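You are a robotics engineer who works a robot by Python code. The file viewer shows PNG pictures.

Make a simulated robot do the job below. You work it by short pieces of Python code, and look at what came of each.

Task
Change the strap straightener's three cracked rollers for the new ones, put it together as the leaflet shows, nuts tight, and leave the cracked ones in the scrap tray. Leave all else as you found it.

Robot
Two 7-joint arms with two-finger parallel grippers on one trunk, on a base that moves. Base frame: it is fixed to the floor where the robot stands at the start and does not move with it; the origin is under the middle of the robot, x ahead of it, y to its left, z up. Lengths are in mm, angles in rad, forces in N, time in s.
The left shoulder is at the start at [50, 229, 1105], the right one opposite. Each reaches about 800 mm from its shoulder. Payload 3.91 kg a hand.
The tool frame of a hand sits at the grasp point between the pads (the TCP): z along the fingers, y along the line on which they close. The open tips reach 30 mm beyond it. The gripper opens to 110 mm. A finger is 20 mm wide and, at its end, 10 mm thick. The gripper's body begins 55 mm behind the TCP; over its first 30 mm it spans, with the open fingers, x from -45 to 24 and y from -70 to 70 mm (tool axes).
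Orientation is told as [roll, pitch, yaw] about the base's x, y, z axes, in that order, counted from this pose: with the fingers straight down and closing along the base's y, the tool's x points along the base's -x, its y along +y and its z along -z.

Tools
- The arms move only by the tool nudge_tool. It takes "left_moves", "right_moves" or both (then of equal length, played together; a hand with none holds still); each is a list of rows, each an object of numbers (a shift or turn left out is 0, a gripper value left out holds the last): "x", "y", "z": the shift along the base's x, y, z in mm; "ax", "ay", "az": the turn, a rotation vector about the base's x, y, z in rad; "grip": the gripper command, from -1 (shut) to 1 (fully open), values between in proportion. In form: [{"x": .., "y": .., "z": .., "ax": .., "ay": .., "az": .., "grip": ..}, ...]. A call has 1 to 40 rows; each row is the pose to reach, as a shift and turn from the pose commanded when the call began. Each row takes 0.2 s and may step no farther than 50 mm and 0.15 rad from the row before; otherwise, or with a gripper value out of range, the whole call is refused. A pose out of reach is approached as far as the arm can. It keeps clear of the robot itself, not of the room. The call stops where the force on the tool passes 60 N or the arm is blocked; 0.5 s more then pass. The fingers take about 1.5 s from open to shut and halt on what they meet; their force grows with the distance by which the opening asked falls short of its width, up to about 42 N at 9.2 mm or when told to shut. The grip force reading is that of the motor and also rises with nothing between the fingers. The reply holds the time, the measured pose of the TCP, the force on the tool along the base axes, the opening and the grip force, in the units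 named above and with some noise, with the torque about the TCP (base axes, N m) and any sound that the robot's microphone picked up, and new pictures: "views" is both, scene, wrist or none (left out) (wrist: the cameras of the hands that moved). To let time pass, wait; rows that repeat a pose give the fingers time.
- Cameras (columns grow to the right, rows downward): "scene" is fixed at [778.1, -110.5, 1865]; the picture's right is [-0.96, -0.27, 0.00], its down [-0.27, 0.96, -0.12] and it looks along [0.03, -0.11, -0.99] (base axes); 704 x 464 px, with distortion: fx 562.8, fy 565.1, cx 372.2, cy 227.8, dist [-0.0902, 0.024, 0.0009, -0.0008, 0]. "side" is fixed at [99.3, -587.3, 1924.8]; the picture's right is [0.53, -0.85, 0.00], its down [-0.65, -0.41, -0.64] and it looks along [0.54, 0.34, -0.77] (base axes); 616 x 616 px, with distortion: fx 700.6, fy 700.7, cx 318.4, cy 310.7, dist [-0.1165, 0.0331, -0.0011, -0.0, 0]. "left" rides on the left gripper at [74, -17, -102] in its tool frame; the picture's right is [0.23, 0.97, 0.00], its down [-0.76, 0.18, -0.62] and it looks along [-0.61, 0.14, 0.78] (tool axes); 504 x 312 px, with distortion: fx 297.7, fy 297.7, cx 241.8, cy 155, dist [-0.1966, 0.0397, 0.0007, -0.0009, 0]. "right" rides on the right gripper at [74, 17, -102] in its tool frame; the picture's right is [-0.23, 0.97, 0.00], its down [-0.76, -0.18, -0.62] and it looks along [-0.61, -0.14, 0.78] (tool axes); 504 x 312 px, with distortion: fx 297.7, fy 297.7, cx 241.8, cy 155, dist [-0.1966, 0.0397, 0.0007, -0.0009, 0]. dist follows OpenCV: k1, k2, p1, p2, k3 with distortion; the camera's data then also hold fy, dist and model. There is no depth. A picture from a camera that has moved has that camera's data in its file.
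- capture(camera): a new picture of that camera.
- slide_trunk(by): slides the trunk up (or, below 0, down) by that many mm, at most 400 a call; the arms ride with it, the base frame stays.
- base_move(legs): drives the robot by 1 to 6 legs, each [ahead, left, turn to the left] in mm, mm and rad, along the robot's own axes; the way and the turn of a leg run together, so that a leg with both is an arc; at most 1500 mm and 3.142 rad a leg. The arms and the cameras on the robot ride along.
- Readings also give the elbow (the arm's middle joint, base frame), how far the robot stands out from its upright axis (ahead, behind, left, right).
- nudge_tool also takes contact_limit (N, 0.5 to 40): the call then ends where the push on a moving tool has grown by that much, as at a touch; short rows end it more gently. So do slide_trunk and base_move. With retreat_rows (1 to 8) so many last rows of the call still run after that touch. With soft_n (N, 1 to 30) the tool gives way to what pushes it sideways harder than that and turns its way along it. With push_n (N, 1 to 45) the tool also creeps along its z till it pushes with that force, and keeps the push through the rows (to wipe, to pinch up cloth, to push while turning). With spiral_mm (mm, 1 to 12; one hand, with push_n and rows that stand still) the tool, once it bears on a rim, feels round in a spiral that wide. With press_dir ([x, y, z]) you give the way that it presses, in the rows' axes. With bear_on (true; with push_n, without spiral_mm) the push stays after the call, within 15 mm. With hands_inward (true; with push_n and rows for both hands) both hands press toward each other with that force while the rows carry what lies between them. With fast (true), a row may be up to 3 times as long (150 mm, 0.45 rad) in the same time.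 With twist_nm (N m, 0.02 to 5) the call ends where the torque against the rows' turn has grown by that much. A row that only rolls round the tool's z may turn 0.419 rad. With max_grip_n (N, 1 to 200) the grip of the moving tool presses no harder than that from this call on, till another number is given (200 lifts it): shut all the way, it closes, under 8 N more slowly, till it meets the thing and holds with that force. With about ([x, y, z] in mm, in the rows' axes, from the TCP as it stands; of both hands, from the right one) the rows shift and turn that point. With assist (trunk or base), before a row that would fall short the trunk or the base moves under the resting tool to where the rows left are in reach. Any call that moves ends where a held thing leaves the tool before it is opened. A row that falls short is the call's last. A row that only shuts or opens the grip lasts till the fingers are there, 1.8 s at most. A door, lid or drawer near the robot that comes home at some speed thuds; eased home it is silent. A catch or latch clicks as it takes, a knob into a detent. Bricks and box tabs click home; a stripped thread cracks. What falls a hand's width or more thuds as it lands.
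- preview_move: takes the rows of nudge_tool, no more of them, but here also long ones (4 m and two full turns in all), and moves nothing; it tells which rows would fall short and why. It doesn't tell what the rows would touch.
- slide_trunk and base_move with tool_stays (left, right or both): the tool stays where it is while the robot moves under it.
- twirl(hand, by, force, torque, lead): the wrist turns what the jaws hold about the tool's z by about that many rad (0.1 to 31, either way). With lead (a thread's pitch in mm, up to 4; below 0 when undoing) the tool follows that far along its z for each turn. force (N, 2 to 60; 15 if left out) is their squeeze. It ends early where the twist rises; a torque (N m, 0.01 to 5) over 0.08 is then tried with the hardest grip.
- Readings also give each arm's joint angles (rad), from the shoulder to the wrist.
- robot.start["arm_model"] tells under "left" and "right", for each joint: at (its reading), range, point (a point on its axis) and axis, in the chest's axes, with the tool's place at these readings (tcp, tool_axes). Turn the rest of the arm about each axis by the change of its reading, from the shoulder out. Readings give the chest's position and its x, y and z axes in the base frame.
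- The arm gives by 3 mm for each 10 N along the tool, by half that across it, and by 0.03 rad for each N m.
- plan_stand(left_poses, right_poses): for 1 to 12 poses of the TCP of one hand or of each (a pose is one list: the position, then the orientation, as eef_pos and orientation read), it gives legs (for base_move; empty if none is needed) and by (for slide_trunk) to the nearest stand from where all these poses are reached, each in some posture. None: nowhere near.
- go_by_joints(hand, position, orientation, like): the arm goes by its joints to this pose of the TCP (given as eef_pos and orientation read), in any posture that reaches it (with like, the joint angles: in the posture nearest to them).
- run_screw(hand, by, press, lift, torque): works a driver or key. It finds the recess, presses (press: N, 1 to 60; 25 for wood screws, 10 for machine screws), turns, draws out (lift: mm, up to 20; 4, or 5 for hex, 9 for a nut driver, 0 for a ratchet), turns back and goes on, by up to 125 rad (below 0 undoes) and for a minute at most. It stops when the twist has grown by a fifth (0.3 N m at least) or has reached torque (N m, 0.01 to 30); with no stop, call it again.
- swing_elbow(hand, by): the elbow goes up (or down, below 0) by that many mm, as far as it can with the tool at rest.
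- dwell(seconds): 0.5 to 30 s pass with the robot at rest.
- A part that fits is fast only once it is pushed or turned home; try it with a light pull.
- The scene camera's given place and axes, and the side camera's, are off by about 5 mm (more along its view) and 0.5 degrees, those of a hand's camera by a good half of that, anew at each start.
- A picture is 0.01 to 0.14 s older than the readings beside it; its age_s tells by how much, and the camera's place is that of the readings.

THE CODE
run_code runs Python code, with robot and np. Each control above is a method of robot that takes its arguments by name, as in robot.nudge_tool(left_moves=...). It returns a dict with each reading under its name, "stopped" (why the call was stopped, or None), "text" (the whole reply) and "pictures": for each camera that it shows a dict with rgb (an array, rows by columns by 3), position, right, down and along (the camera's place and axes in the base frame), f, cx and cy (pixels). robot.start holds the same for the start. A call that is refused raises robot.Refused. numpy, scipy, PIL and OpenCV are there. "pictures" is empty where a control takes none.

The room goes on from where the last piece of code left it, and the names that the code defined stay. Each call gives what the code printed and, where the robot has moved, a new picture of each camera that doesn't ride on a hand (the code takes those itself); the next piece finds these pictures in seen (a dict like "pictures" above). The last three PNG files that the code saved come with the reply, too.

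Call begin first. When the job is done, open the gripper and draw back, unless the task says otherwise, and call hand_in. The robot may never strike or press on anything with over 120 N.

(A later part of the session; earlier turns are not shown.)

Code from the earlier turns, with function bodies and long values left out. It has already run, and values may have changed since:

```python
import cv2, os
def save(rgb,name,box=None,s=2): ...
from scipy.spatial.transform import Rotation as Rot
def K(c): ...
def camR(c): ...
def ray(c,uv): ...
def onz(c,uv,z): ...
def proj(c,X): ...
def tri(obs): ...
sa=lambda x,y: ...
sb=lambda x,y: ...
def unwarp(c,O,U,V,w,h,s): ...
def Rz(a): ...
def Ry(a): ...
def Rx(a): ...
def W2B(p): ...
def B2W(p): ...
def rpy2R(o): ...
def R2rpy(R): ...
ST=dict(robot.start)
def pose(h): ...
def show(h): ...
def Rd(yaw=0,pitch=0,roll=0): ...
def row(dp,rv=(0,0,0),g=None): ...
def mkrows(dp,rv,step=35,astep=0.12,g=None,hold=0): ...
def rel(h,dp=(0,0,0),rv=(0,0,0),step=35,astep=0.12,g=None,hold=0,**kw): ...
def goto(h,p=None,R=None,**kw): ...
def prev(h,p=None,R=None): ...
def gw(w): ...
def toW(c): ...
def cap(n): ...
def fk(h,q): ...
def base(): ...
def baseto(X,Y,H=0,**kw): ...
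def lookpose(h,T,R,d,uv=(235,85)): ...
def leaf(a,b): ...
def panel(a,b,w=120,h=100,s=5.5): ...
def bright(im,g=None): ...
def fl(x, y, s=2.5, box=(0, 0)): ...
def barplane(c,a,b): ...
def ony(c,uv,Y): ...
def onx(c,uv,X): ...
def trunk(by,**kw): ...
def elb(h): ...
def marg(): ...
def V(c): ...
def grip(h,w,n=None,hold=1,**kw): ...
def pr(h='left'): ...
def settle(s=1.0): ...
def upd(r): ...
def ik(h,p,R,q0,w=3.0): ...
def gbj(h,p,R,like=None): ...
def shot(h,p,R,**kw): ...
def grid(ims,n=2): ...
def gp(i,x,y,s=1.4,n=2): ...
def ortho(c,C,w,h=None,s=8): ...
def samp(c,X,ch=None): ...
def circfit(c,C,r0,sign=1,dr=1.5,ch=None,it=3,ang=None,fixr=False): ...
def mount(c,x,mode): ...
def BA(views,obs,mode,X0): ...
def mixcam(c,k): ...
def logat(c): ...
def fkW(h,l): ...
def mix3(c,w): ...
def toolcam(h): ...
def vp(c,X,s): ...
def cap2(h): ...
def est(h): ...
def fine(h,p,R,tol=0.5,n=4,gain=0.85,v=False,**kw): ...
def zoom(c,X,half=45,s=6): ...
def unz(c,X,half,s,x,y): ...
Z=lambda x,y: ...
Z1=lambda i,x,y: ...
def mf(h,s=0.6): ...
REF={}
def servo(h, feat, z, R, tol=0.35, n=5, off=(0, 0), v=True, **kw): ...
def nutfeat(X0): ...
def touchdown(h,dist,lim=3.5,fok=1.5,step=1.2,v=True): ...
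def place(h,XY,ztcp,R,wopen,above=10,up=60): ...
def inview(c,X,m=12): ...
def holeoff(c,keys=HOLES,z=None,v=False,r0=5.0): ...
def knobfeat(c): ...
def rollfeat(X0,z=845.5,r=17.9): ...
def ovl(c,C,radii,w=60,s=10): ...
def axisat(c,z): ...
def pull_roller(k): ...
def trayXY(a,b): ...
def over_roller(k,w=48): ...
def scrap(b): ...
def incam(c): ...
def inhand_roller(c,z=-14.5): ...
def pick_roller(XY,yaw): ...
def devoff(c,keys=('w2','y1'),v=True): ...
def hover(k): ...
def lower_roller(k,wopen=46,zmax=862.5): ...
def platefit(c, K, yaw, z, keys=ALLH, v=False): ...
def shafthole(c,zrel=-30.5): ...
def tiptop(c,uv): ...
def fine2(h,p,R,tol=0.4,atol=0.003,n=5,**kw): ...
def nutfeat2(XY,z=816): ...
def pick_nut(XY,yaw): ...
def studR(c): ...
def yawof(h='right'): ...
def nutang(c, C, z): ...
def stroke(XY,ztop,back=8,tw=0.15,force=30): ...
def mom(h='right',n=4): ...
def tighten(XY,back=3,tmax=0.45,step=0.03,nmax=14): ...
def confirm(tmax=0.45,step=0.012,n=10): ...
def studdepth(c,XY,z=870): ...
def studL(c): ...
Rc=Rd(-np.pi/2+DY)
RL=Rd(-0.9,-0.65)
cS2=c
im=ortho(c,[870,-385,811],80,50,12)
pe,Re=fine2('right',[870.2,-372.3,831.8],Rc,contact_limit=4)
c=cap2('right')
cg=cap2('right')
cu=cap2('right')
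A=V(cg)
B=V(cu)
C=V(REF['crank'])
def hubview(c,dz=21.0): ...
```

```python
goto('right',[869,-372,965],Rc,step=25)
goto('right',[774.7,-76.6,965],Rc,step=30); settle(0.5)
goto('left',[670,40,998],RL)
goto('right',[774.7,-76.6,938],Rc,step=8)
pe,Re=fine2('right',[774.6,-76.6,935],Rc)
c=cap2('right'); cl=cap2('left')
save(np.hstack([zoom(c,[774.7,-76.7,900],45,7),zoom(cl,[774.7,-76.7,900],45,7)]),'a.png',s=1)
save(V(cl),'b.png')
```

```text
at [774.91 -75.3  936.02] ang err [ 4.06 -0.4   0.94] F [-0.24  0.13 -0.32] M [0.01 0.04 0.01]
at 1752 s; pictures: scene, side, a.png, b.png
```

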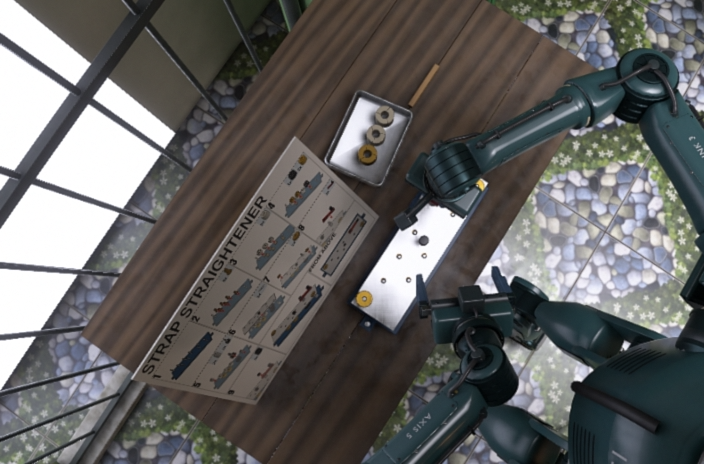

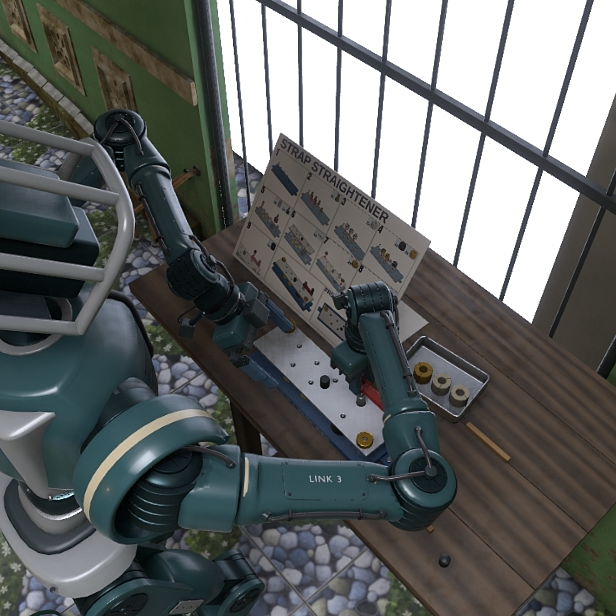

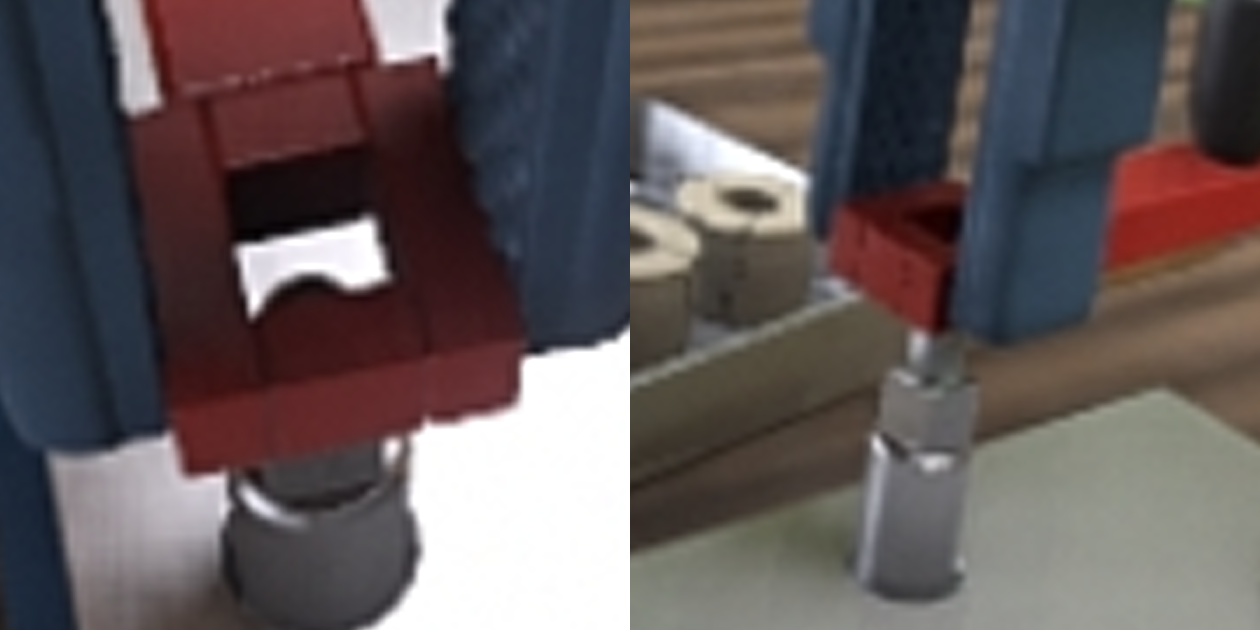

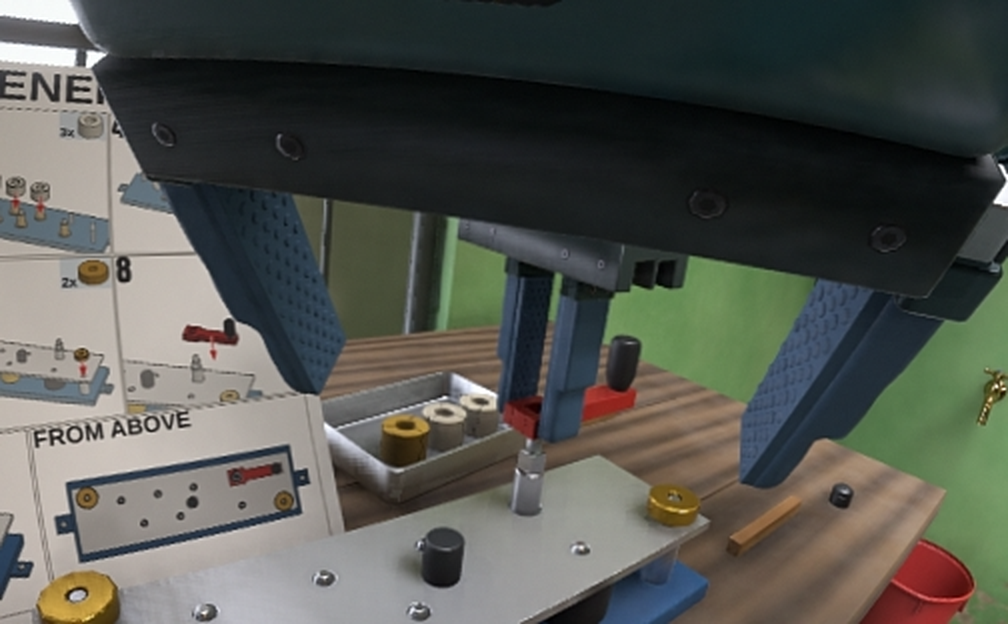

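```python
pe,Re=est('right')
r=rel('right',(774.6-pe[0],-76.6-pe[1],-2),step=1.5,contact_limit=4)
settle(0.7); pe,Re=est('right'); print(pe)
r=rel('right',((774.6-pe[0])*.7,(-76.6-pe[1])*.7,924.5-pe[2]),step=1.2,contact_limit=4); print(r.get('stopped'))
f=mf('right'); c=cap2('right'); print(c['tcp3'],f, Rot.from_matrix(Rc@c['R3'].T).as_rotvec()*1000, c['tcp3']+c['R3']@np.array([0,0,26.]))
cl=cap2('left')
save(np.hstack([zoom(c,[774.7,-76.7,895],45,7),zoom(cl,[774.7,-76.7,895],45,7)]),'a.png',s=1)
save(np.hstack([hubview(c),ortho(c,[774.7,-76.7,901],40,40,12),ortho(cS2,[774.7,-76.7,901],40,40,12)]),'b.png',s=1)
```

```text
[774.92 -77.18 932.86]
None
[774.42 -76.98 924.82] [-0.31 -0.08 -0.45] [ 2.76 -0.75  0.93] [774.4  -77.05 898.82]
at 1756 s; pictures: scene, side, a.png, b.png
```

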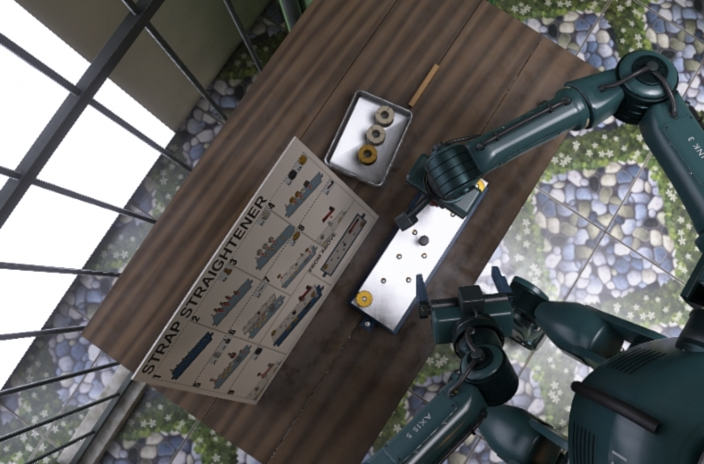

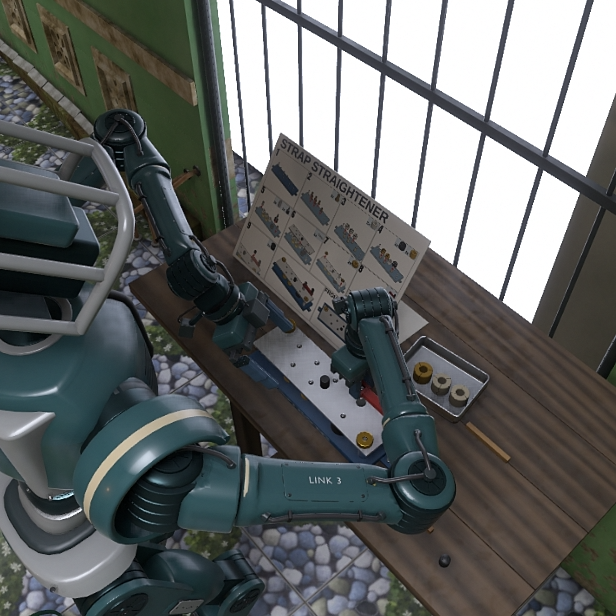

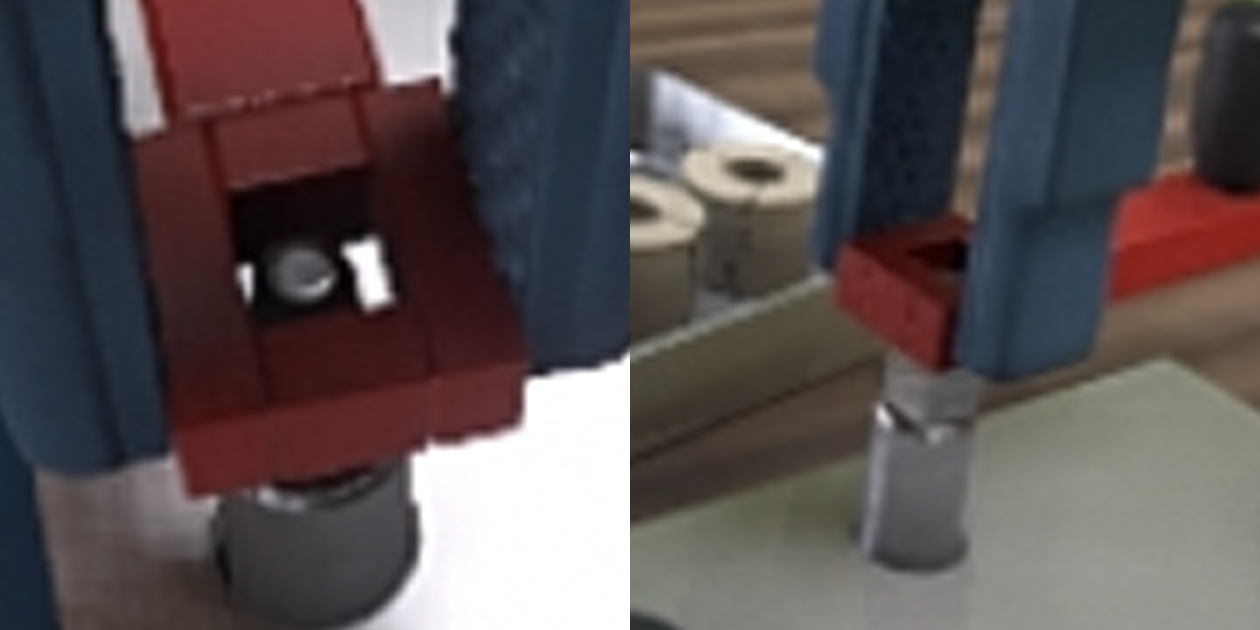

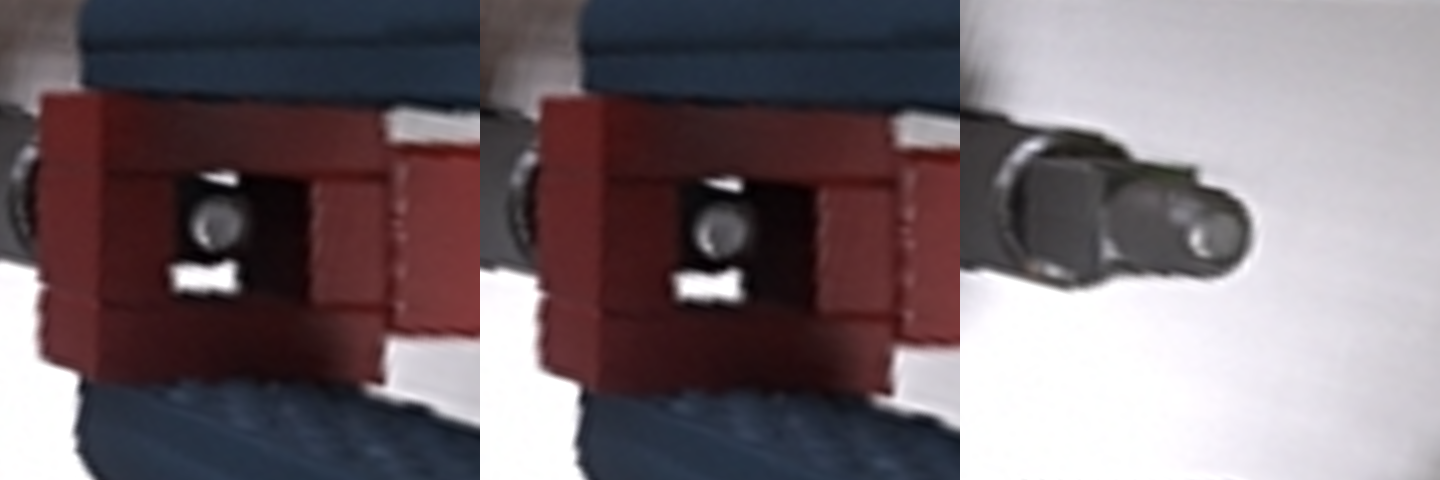

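```python
def tipoff(c):
    im=hubview(c); g=cv2.GaussianBlur(im.astype(np.float32).mean(2),(0,0),6)
    return im
r=rel('right',(0.7,0.35,-2.0),step=1,contact_limit=4); f=mf('right'); c=cap2('right'); print(c['tcp3'],f,r.get('stopped')); i1=hubview(c)
r=rel('right',(0,0,-5.0),step=0.8,contact_limit=4); f=mf('right'); c=cap2('right'); print(c['tcp3'],f,r.get('stopped')); i2=hubview(c)
cl=cap2('left')
save(np.hstack([zoom(c,[774.7,-76.7,895],45,7),zoom(cl,[774.7,-76.7,895],45,7)]),'a.png',s=1)
save(np.hstack([i1,i2]),'b.png',s=1)
```

```text
[774.97 -75.85 922.55] [-0.25 -0.04  0.09] None
[775.36 -76.47 917.96] [ 0.19 -0.37 -0.33] None
at 1760 s; pictures: scene, side, a.png, b.png
```

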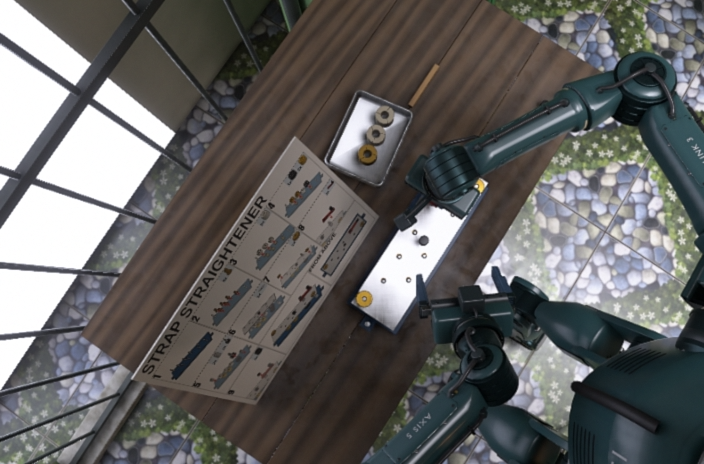

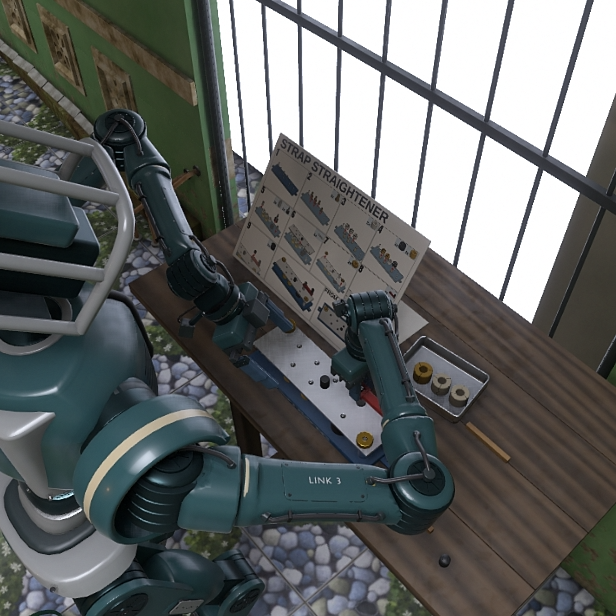

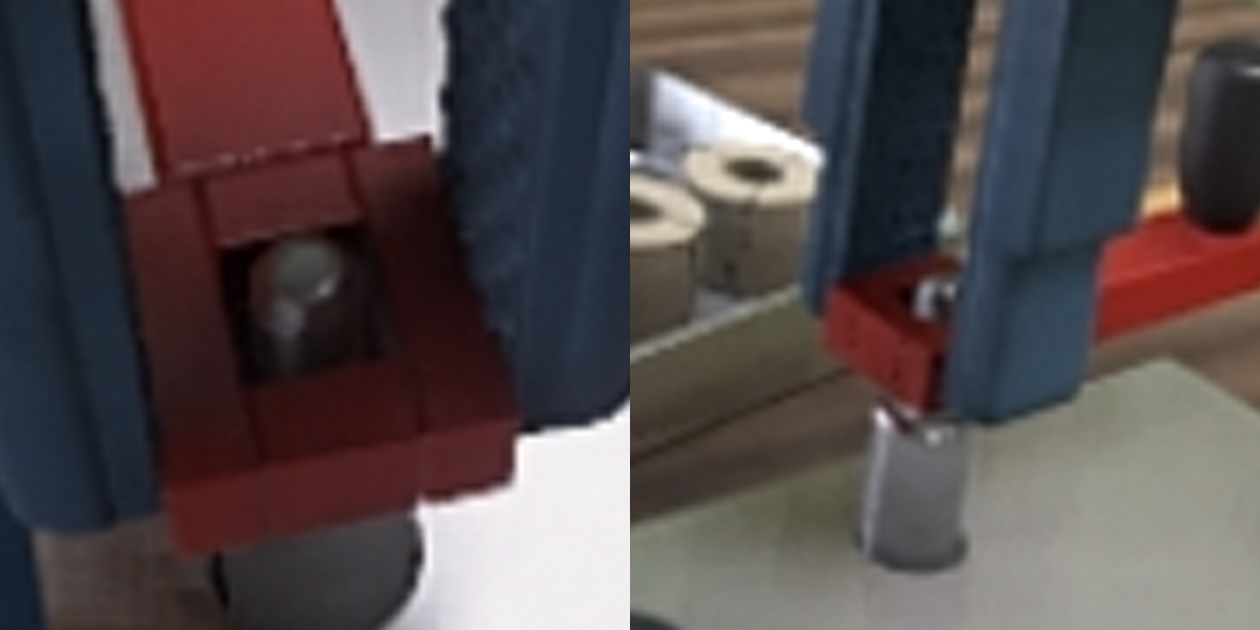

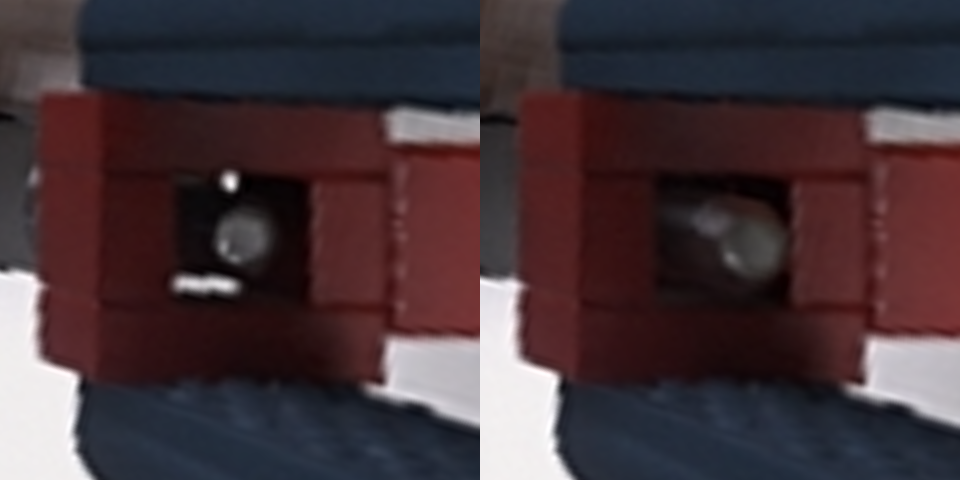

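```python
ok=touchdown('right',9,lim=4,fok=2.0,step=0.8); f=mf('right'); c=cap2('right'); print(ok,c['tcp3'],f,B2W(ST['right_moment']))
cl=cap2('left')
save(np.hstack([zoom(c,[774.7,-76.7,890],45,7),zoom(cl,[774.7,-76.7,890],45,7)]),'a.png',s=1)
save(np.hstack([hubview(c),hubview(REF['crank'],20.4)]),'b.png',s=1)
```

```text
False [775.74 -76.57 910.09] [ 0.11 -0.15  2.38] [ 0.05 -0.    0.01]
at 1763 s; pictures: scene, side, a.png, b.png
```

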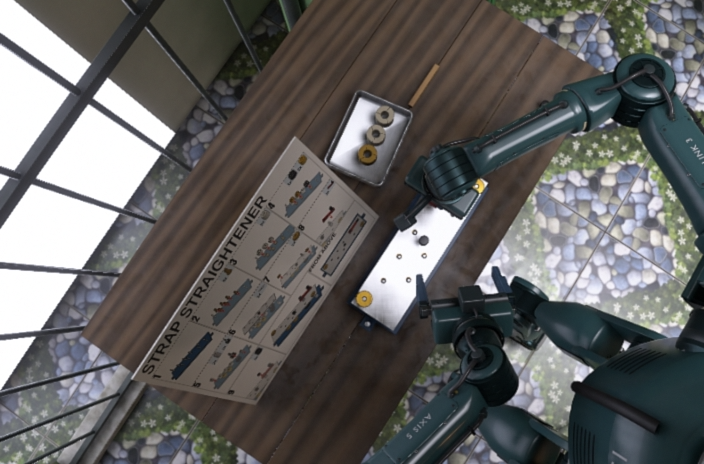

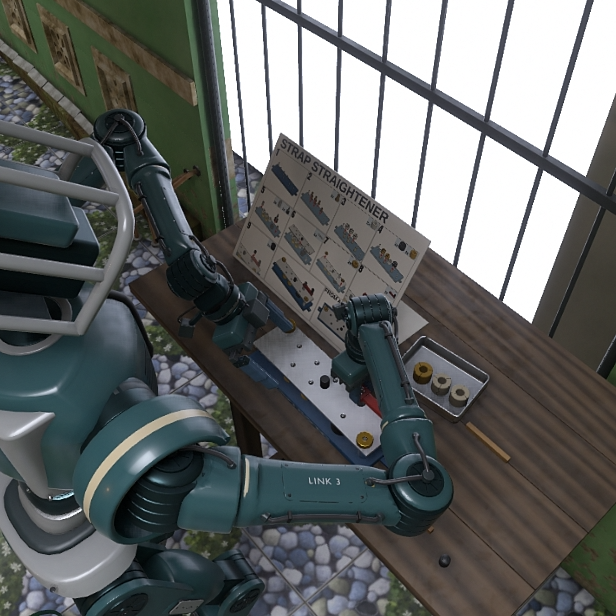

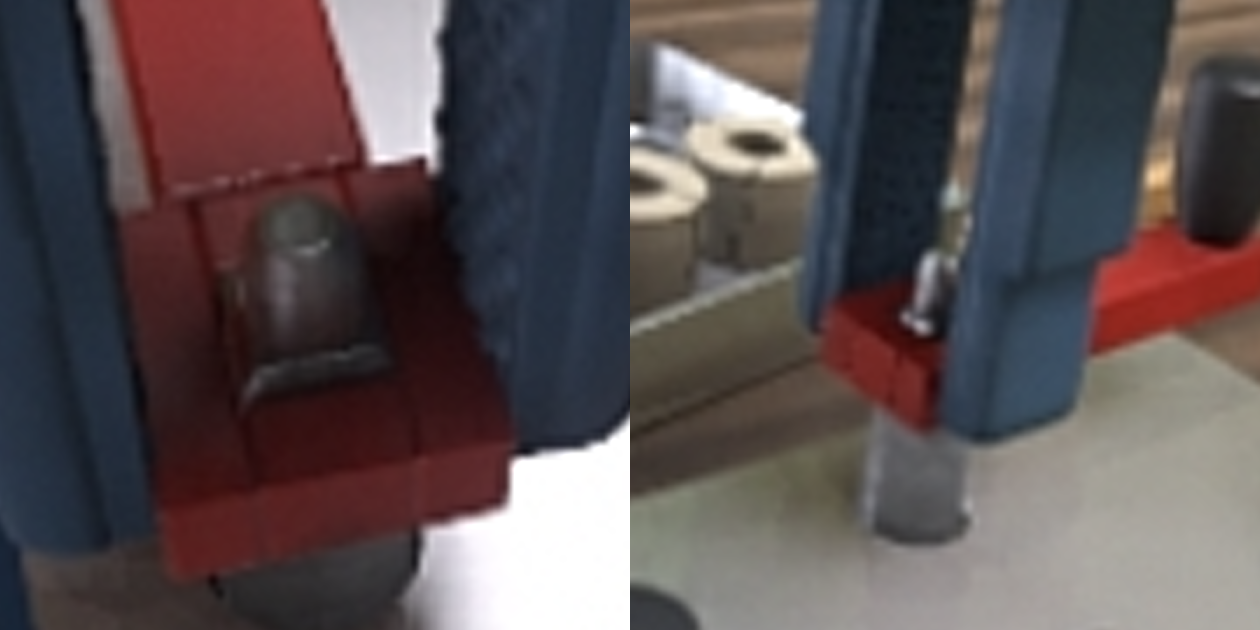

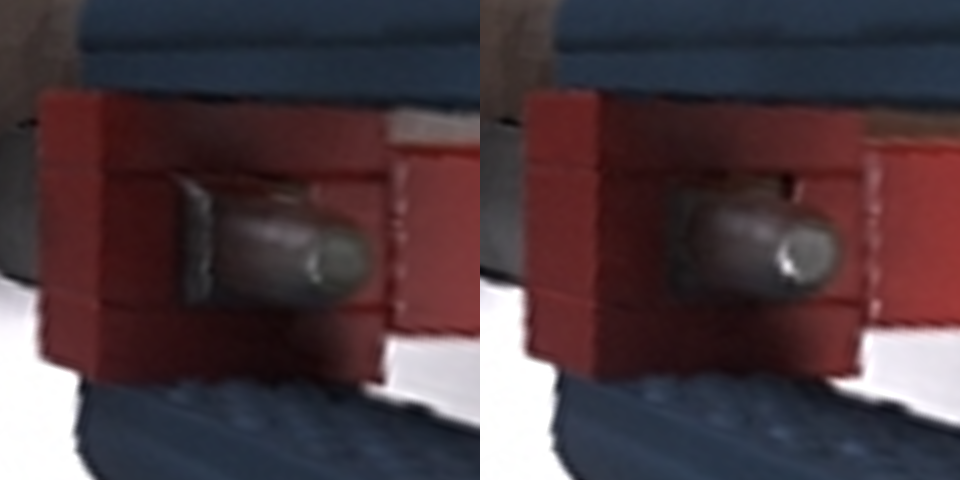

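```python
rel('right',(0,0,0.4)); grip('right',44); settle(0.6); c=cap2('right'); cKseat=c
save(np.hstack([zoom(c,[774.7,-76.7,890],60,5),zoom(REF['crank_open'],[774.7,-76.7,890],60,5)]),'a.png',s=1)
rel('right',(0,0,65),step=12)
R00=Rd(0)
prev('right',[689.6,-370.3,975],R00)
goto('right',[689.6,-370.3,975],R00)
goto('right',[689.6,-370.3,870],R00,step=25,g=gw(38)); settle(0.8); show('right')
c=cap2('right')
print(REF['cap_open']['tcp3'],REF['cap']['tcp3'], R2rpy(REF['cap']['R3']))
save(np.hstack([ovl(c,[689.6,-370.3,817],[9],40,12),ovl(REF['cap_open'],[774.5,-76.7,907],[9],40,12)]),'b.png',s=1)
save(np.hstack([V(c),V(REF['cap'])]),'c.png',s=1.5)
```

```text
every row is in reach
right W [ 689.85 -370.22  870.2 ] rpy [-0.005, 0.0, 0.002] F [ 0.5  -0.27 -0.2 ] M [-0.   -0.02  0.  ] w 38.1 gf 0.1 q [ 1.01  1.45 -1.39  1.81  1.41 -1.22  0.38] t 1772.4
[774.8  -76.78 921.97] [774.84 -76.75 922.11] [-0.   -0.01 -0.  ]
at 1772 s; pictures: scene, side, a.png, b.png, c.png
```

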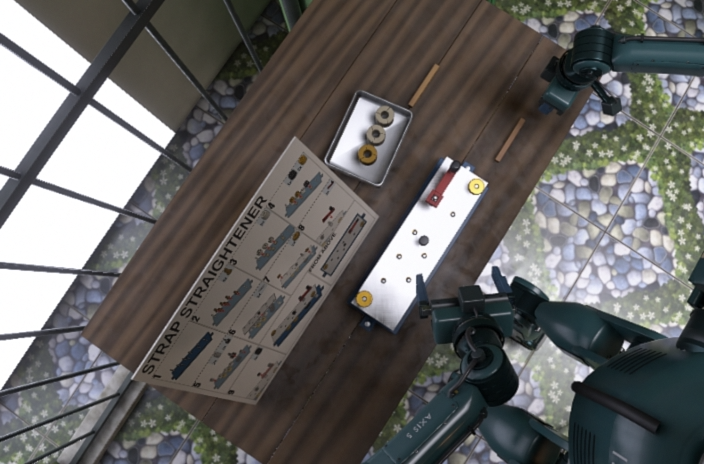

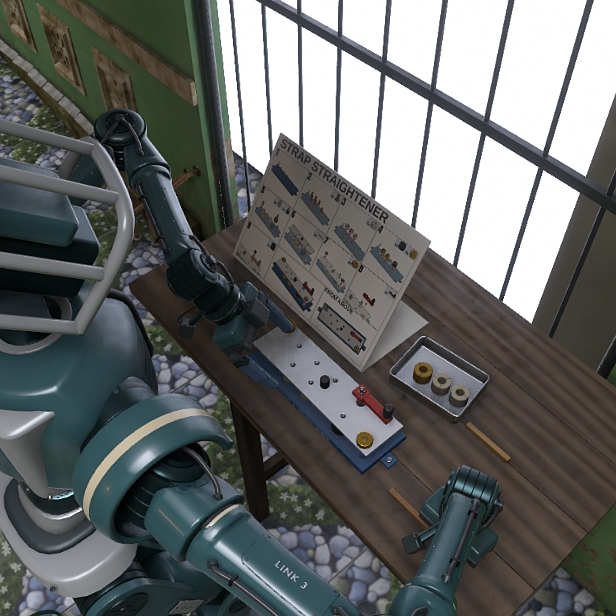

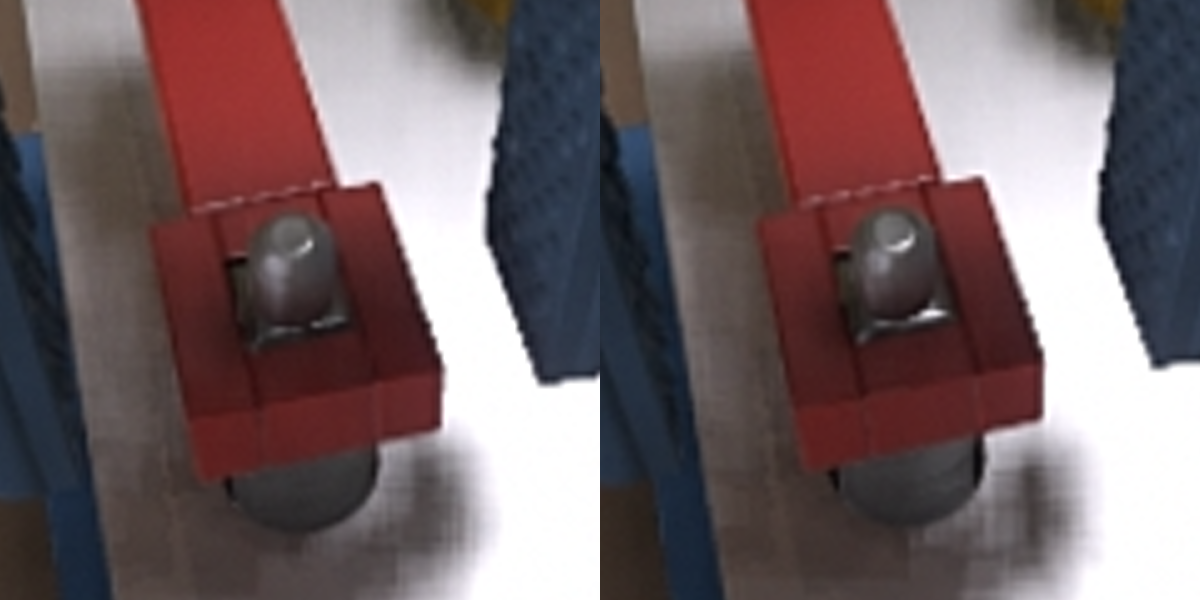

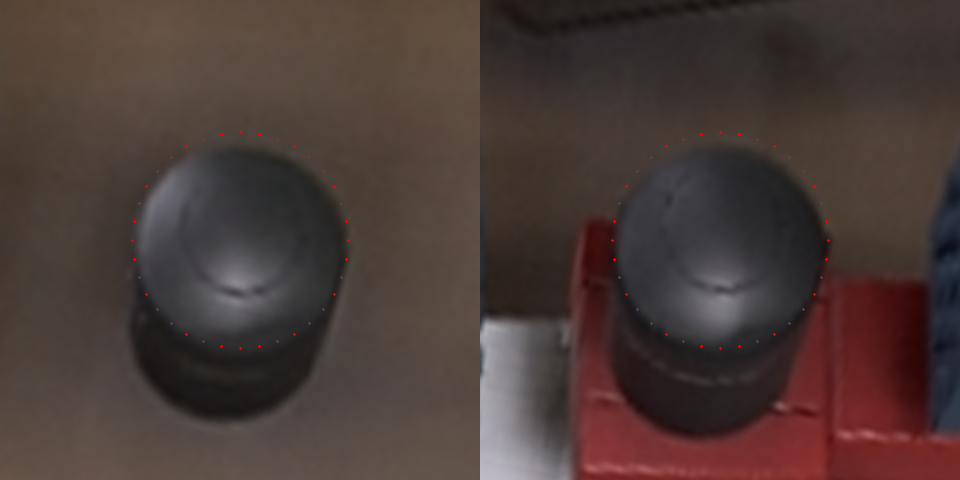

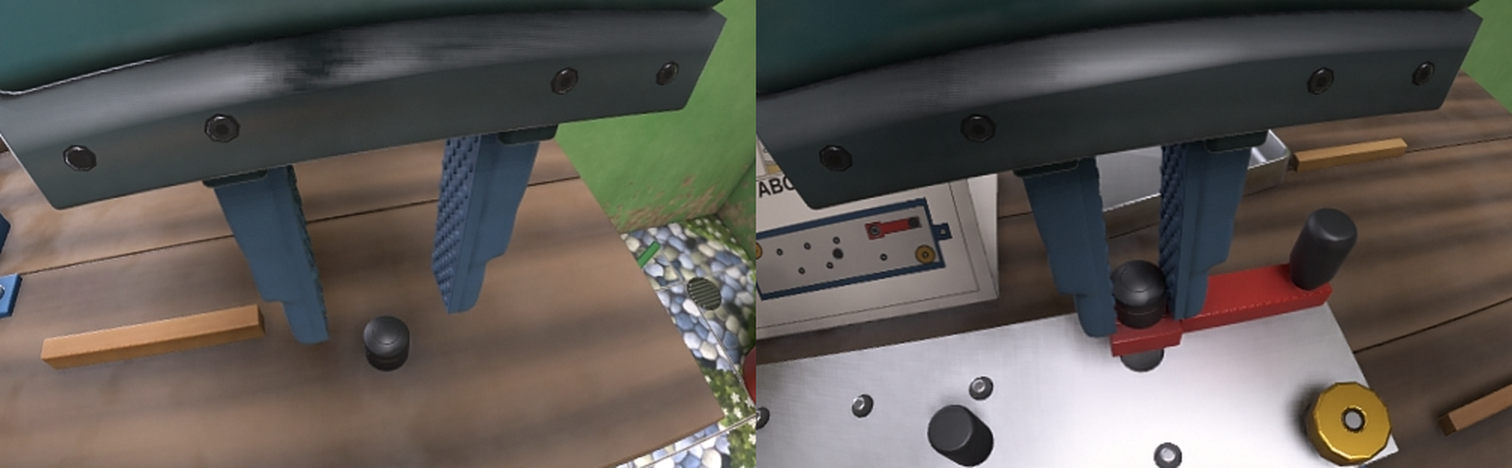

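```python
goto('right',[689.5,-370.4,842],R00,step=12)
pe,Re=fine2('right',[689.5,-370.4,839],R00,n=3)
rel('right',(0,0,832.4-pe[2]),step=1.5,contact_limit=4)
pe,Re=fine2('right',[689.5,-370.4,832.4],R00,contact_limit=4,n=3)
c=cap2('right')
def capview(c,dz=15.2,w=36):
    P=c['tcp3']+c['R3']@np.array([0,0,dz]); return ovl(c,P,[9],w,13)
save(np.hstack([capview(c),capview(REF['cap_open']),capview(REF['cap'])]),'a.png',s=1)
```

```text
at [ 689.77 -370.5   839.51] ang err [ 4.41  1.66 -1.85] F [0.09 0.54 0.24] M [-0.    0.01 -0.04]
  at [ 689.99 -370.05  831.92] ang err [-2.14 -5.2  -2.62] F [ 0.14  0.16 -0.01] M [ 0.01  0.   -0.02]
at 1783 s; pictures: scene, side, a.png
```

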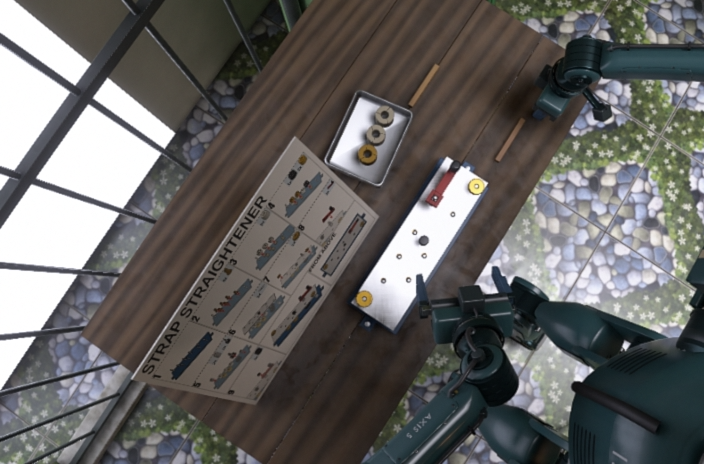

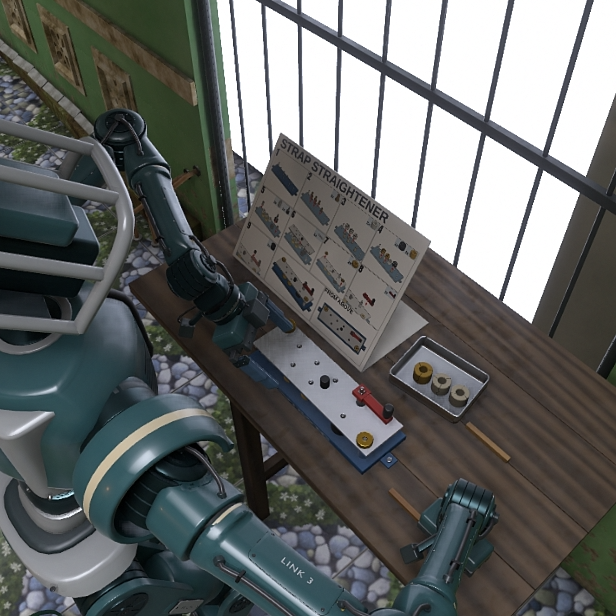

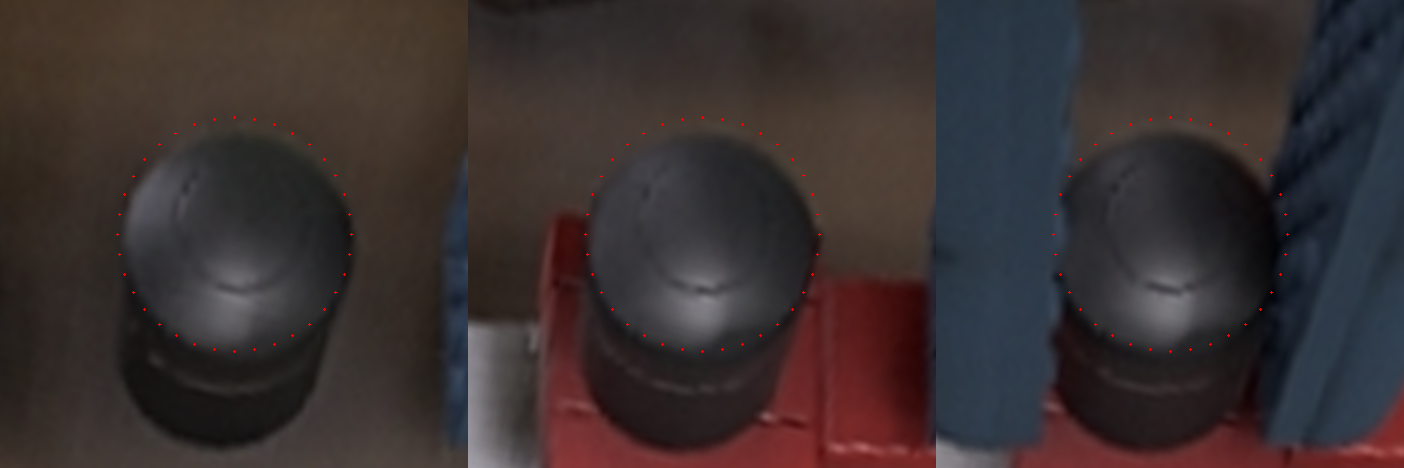

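```python
grip('right',0,30); show('right'); cg=cap2('right')
rel('right',(0,0,20),step=5); goto('right',[689.5,-370.4,985],R00,step=30)
goto('right',[775.0,-76.6,985],R00,step=30); settle(0.4)
goto('right',[775.0,-76.6,945],R00,step=10)
pe,Re=fine2('right',[775.0,-76.6,939],R00); show('right')
c=cap2('right'); cl=cap2('left')
save(np.hstack([capview(cg),capview(c),capview(REF['cap'])]),'a.png',s=1)
save(np.hstack([zoom(c,[774.7,-76.7,900],50,6),zoom(cl,[774.7,-76.7,900],50,6)]),'b.png',s=1)
save(np.hstack([ortho(c,[774.7,-76.7,891],40,40,14),ortho(REF['cap_open'],[774.7,-76.7,891],40,40,14)]),'c.png',s=1)
```

```text
right W [ 689.93 -369.47  831.2 ] rpy [0.003, 0.002, -0.006] F [-0.1  -0.03  0.7 ] M [-0.02  0.   -0.02] w 17.1 gf 26.7 q [ 0.94  1.4  -1.42  1.74  1.38 -1.13  0.38] t 1784.7
Traceback (most recent call last):
  File "code122", line 3, in <module>
    goto('right',[775.0,-76.6,985],R00,step=30); settle(0.4)
                                                 ~~~~~~^^^^^
  File "code22", line 2, in settle
    def settle(s=1.0): return upd(robot.dwell(seconds=s))
                                  ~~~~~~~~~~~^^^^^^^^^^^
Refused: 0.4 is not a number from 0.5 to 30
at 1790 s; pictures: scene, side
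```

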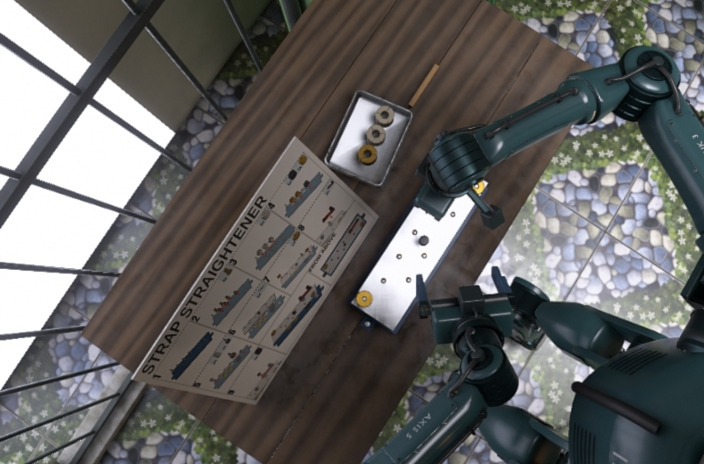

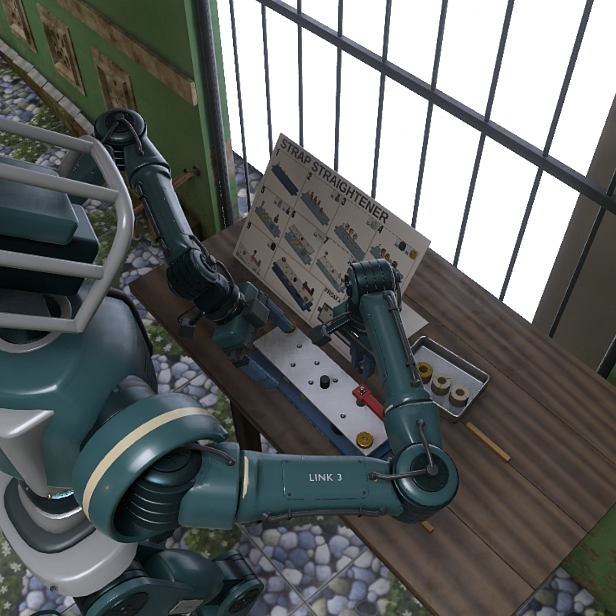

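```python
settle(0.5)
goto('right',[775.0,-76.6,945],R00,step=10)
pe,Re=fine2('right',[775.0,-76.6,939],R00); show('right')
c=cap2('right'); cl=cap2('left')
save(np.hstack([capview(cg),capview(c),capview(REF['cap'])]),'a.png',s=1)
save(np.hstack([zoom(c,[774.7,-76.7,900],50,6),zoom(cl,[774.7,-76.7,900],50,6)]),'b.png',s=1)
save(np.hstack([ortho(c,[774.7,-76.7,891],40,40,14),ortho(REF['cap_open'],[774.7,-76.7,891],40,40,14)]),'c.png',s=1)
```

```text
at [775.36 -77.23 939.71] ang err [-0.11  0.53 -1.46] F [ 0.03 -0.28 -0.11] M [ 0.02 -0.   -0.04]
right W [775.29 -77.4  939.7 ] rpy [0.0, -0.001, 0.002] F [-0.14 -0.57  0.8 ] M [ 0.02 -0.   -0.04] w 17.1 gf 26.5 q [ 1.19  0.67 -1.28  1.77  1.28 -1.67  1.05] t 1798.0
at 1798 s; pictures: scene, side, a.png, b.png, c.png
```

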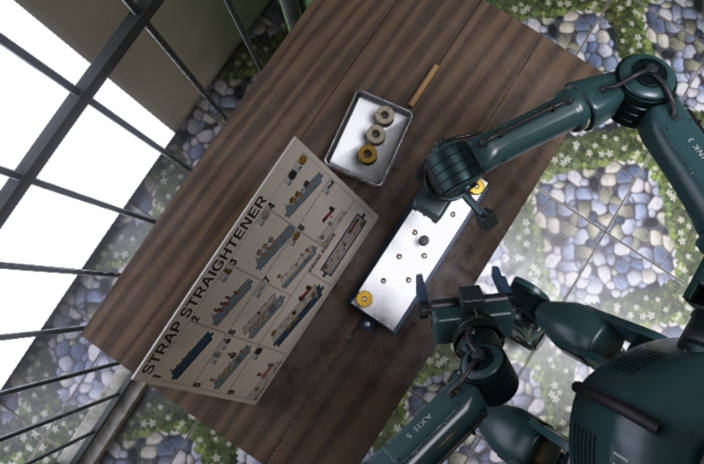

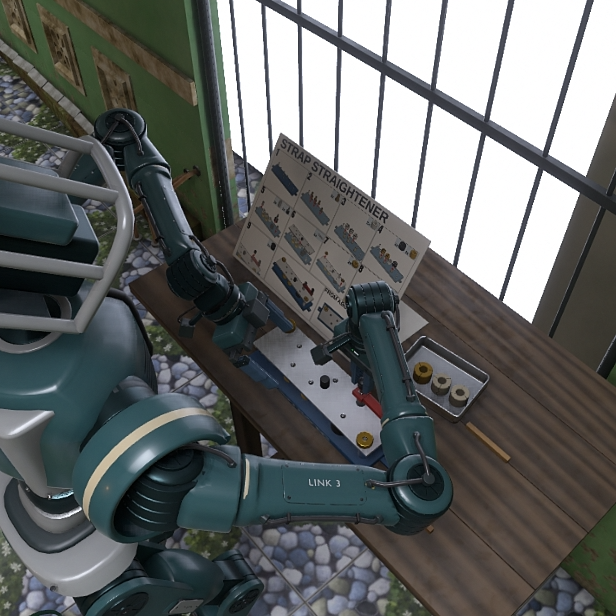

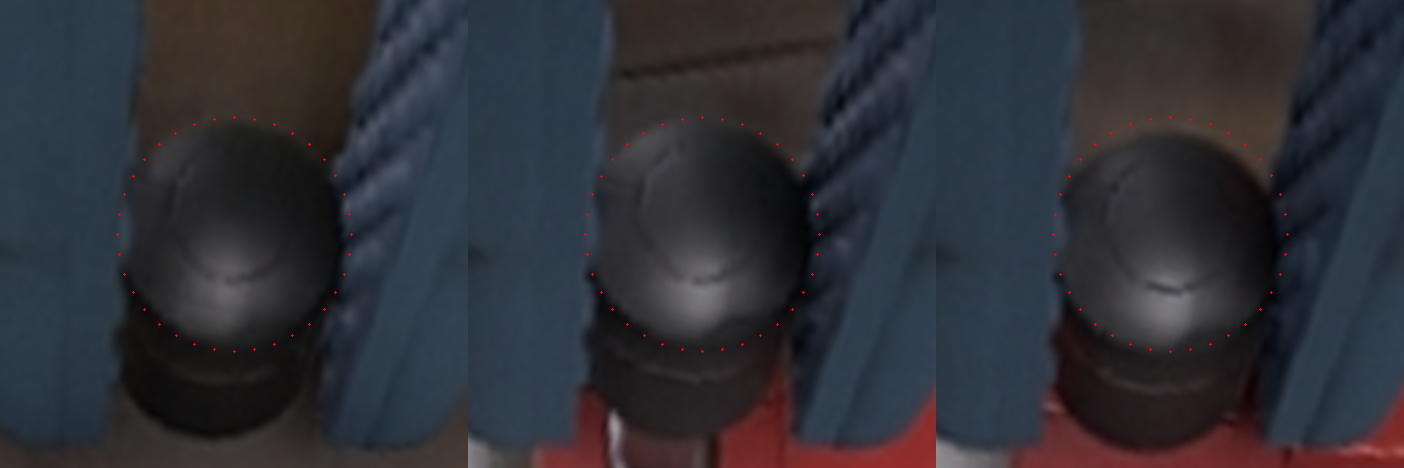

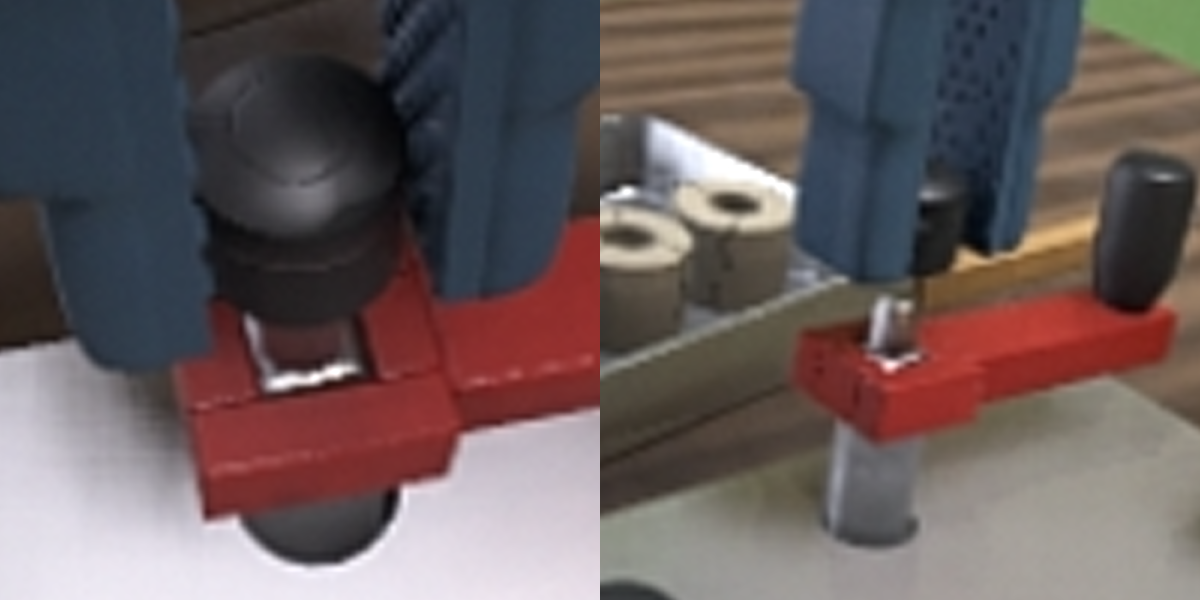

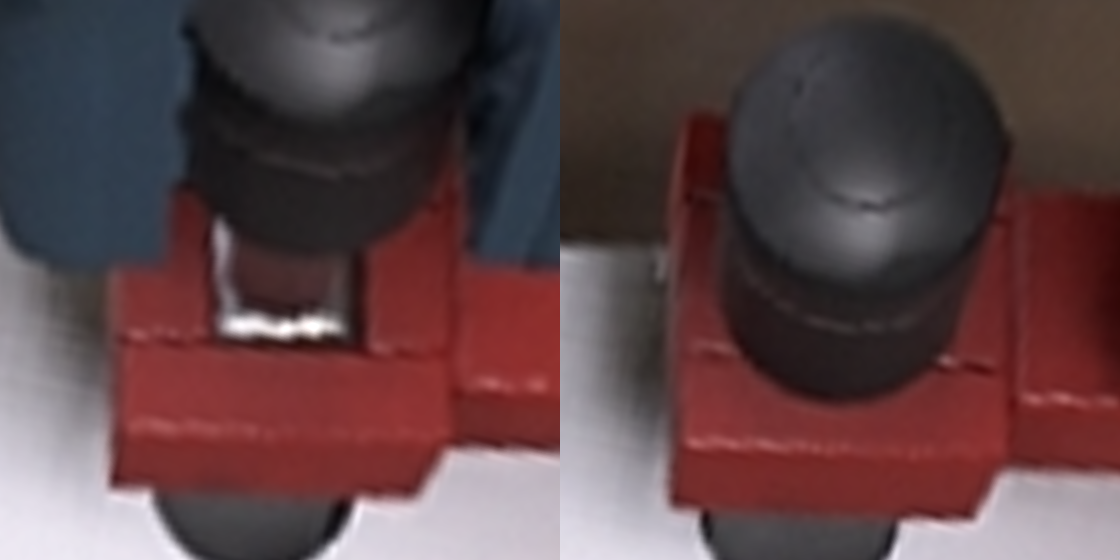

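```python
r=rel('right',(-0.5,0.3,-5),step=1.2,contact_limit=4); f=mf('right'); c=cap2('right'); print(c['tcp3'],f,r.get('stopped'))
r=rel('right',(0,0,-8),step=0.8,contact_limit=4); f=mf('right'); c=cap2('right'); print(c['tcp3'],f,r.get('stopped'))
cl=cap2('left')
save(np.hstack([zoom(c,[774.7,-76.7,900],50,6),zoom(cl,[774.7,-76.7,900],50,6)]),'b.png',s=1)
```

```text
[774.94 -76.65 935.09] [0.1  0.14 0.1 ] None
[775.48 -77.71 925.88] [ 0.21 -0.02  0.14] None
at 1803 s; pictures: scene, side, b.png
```

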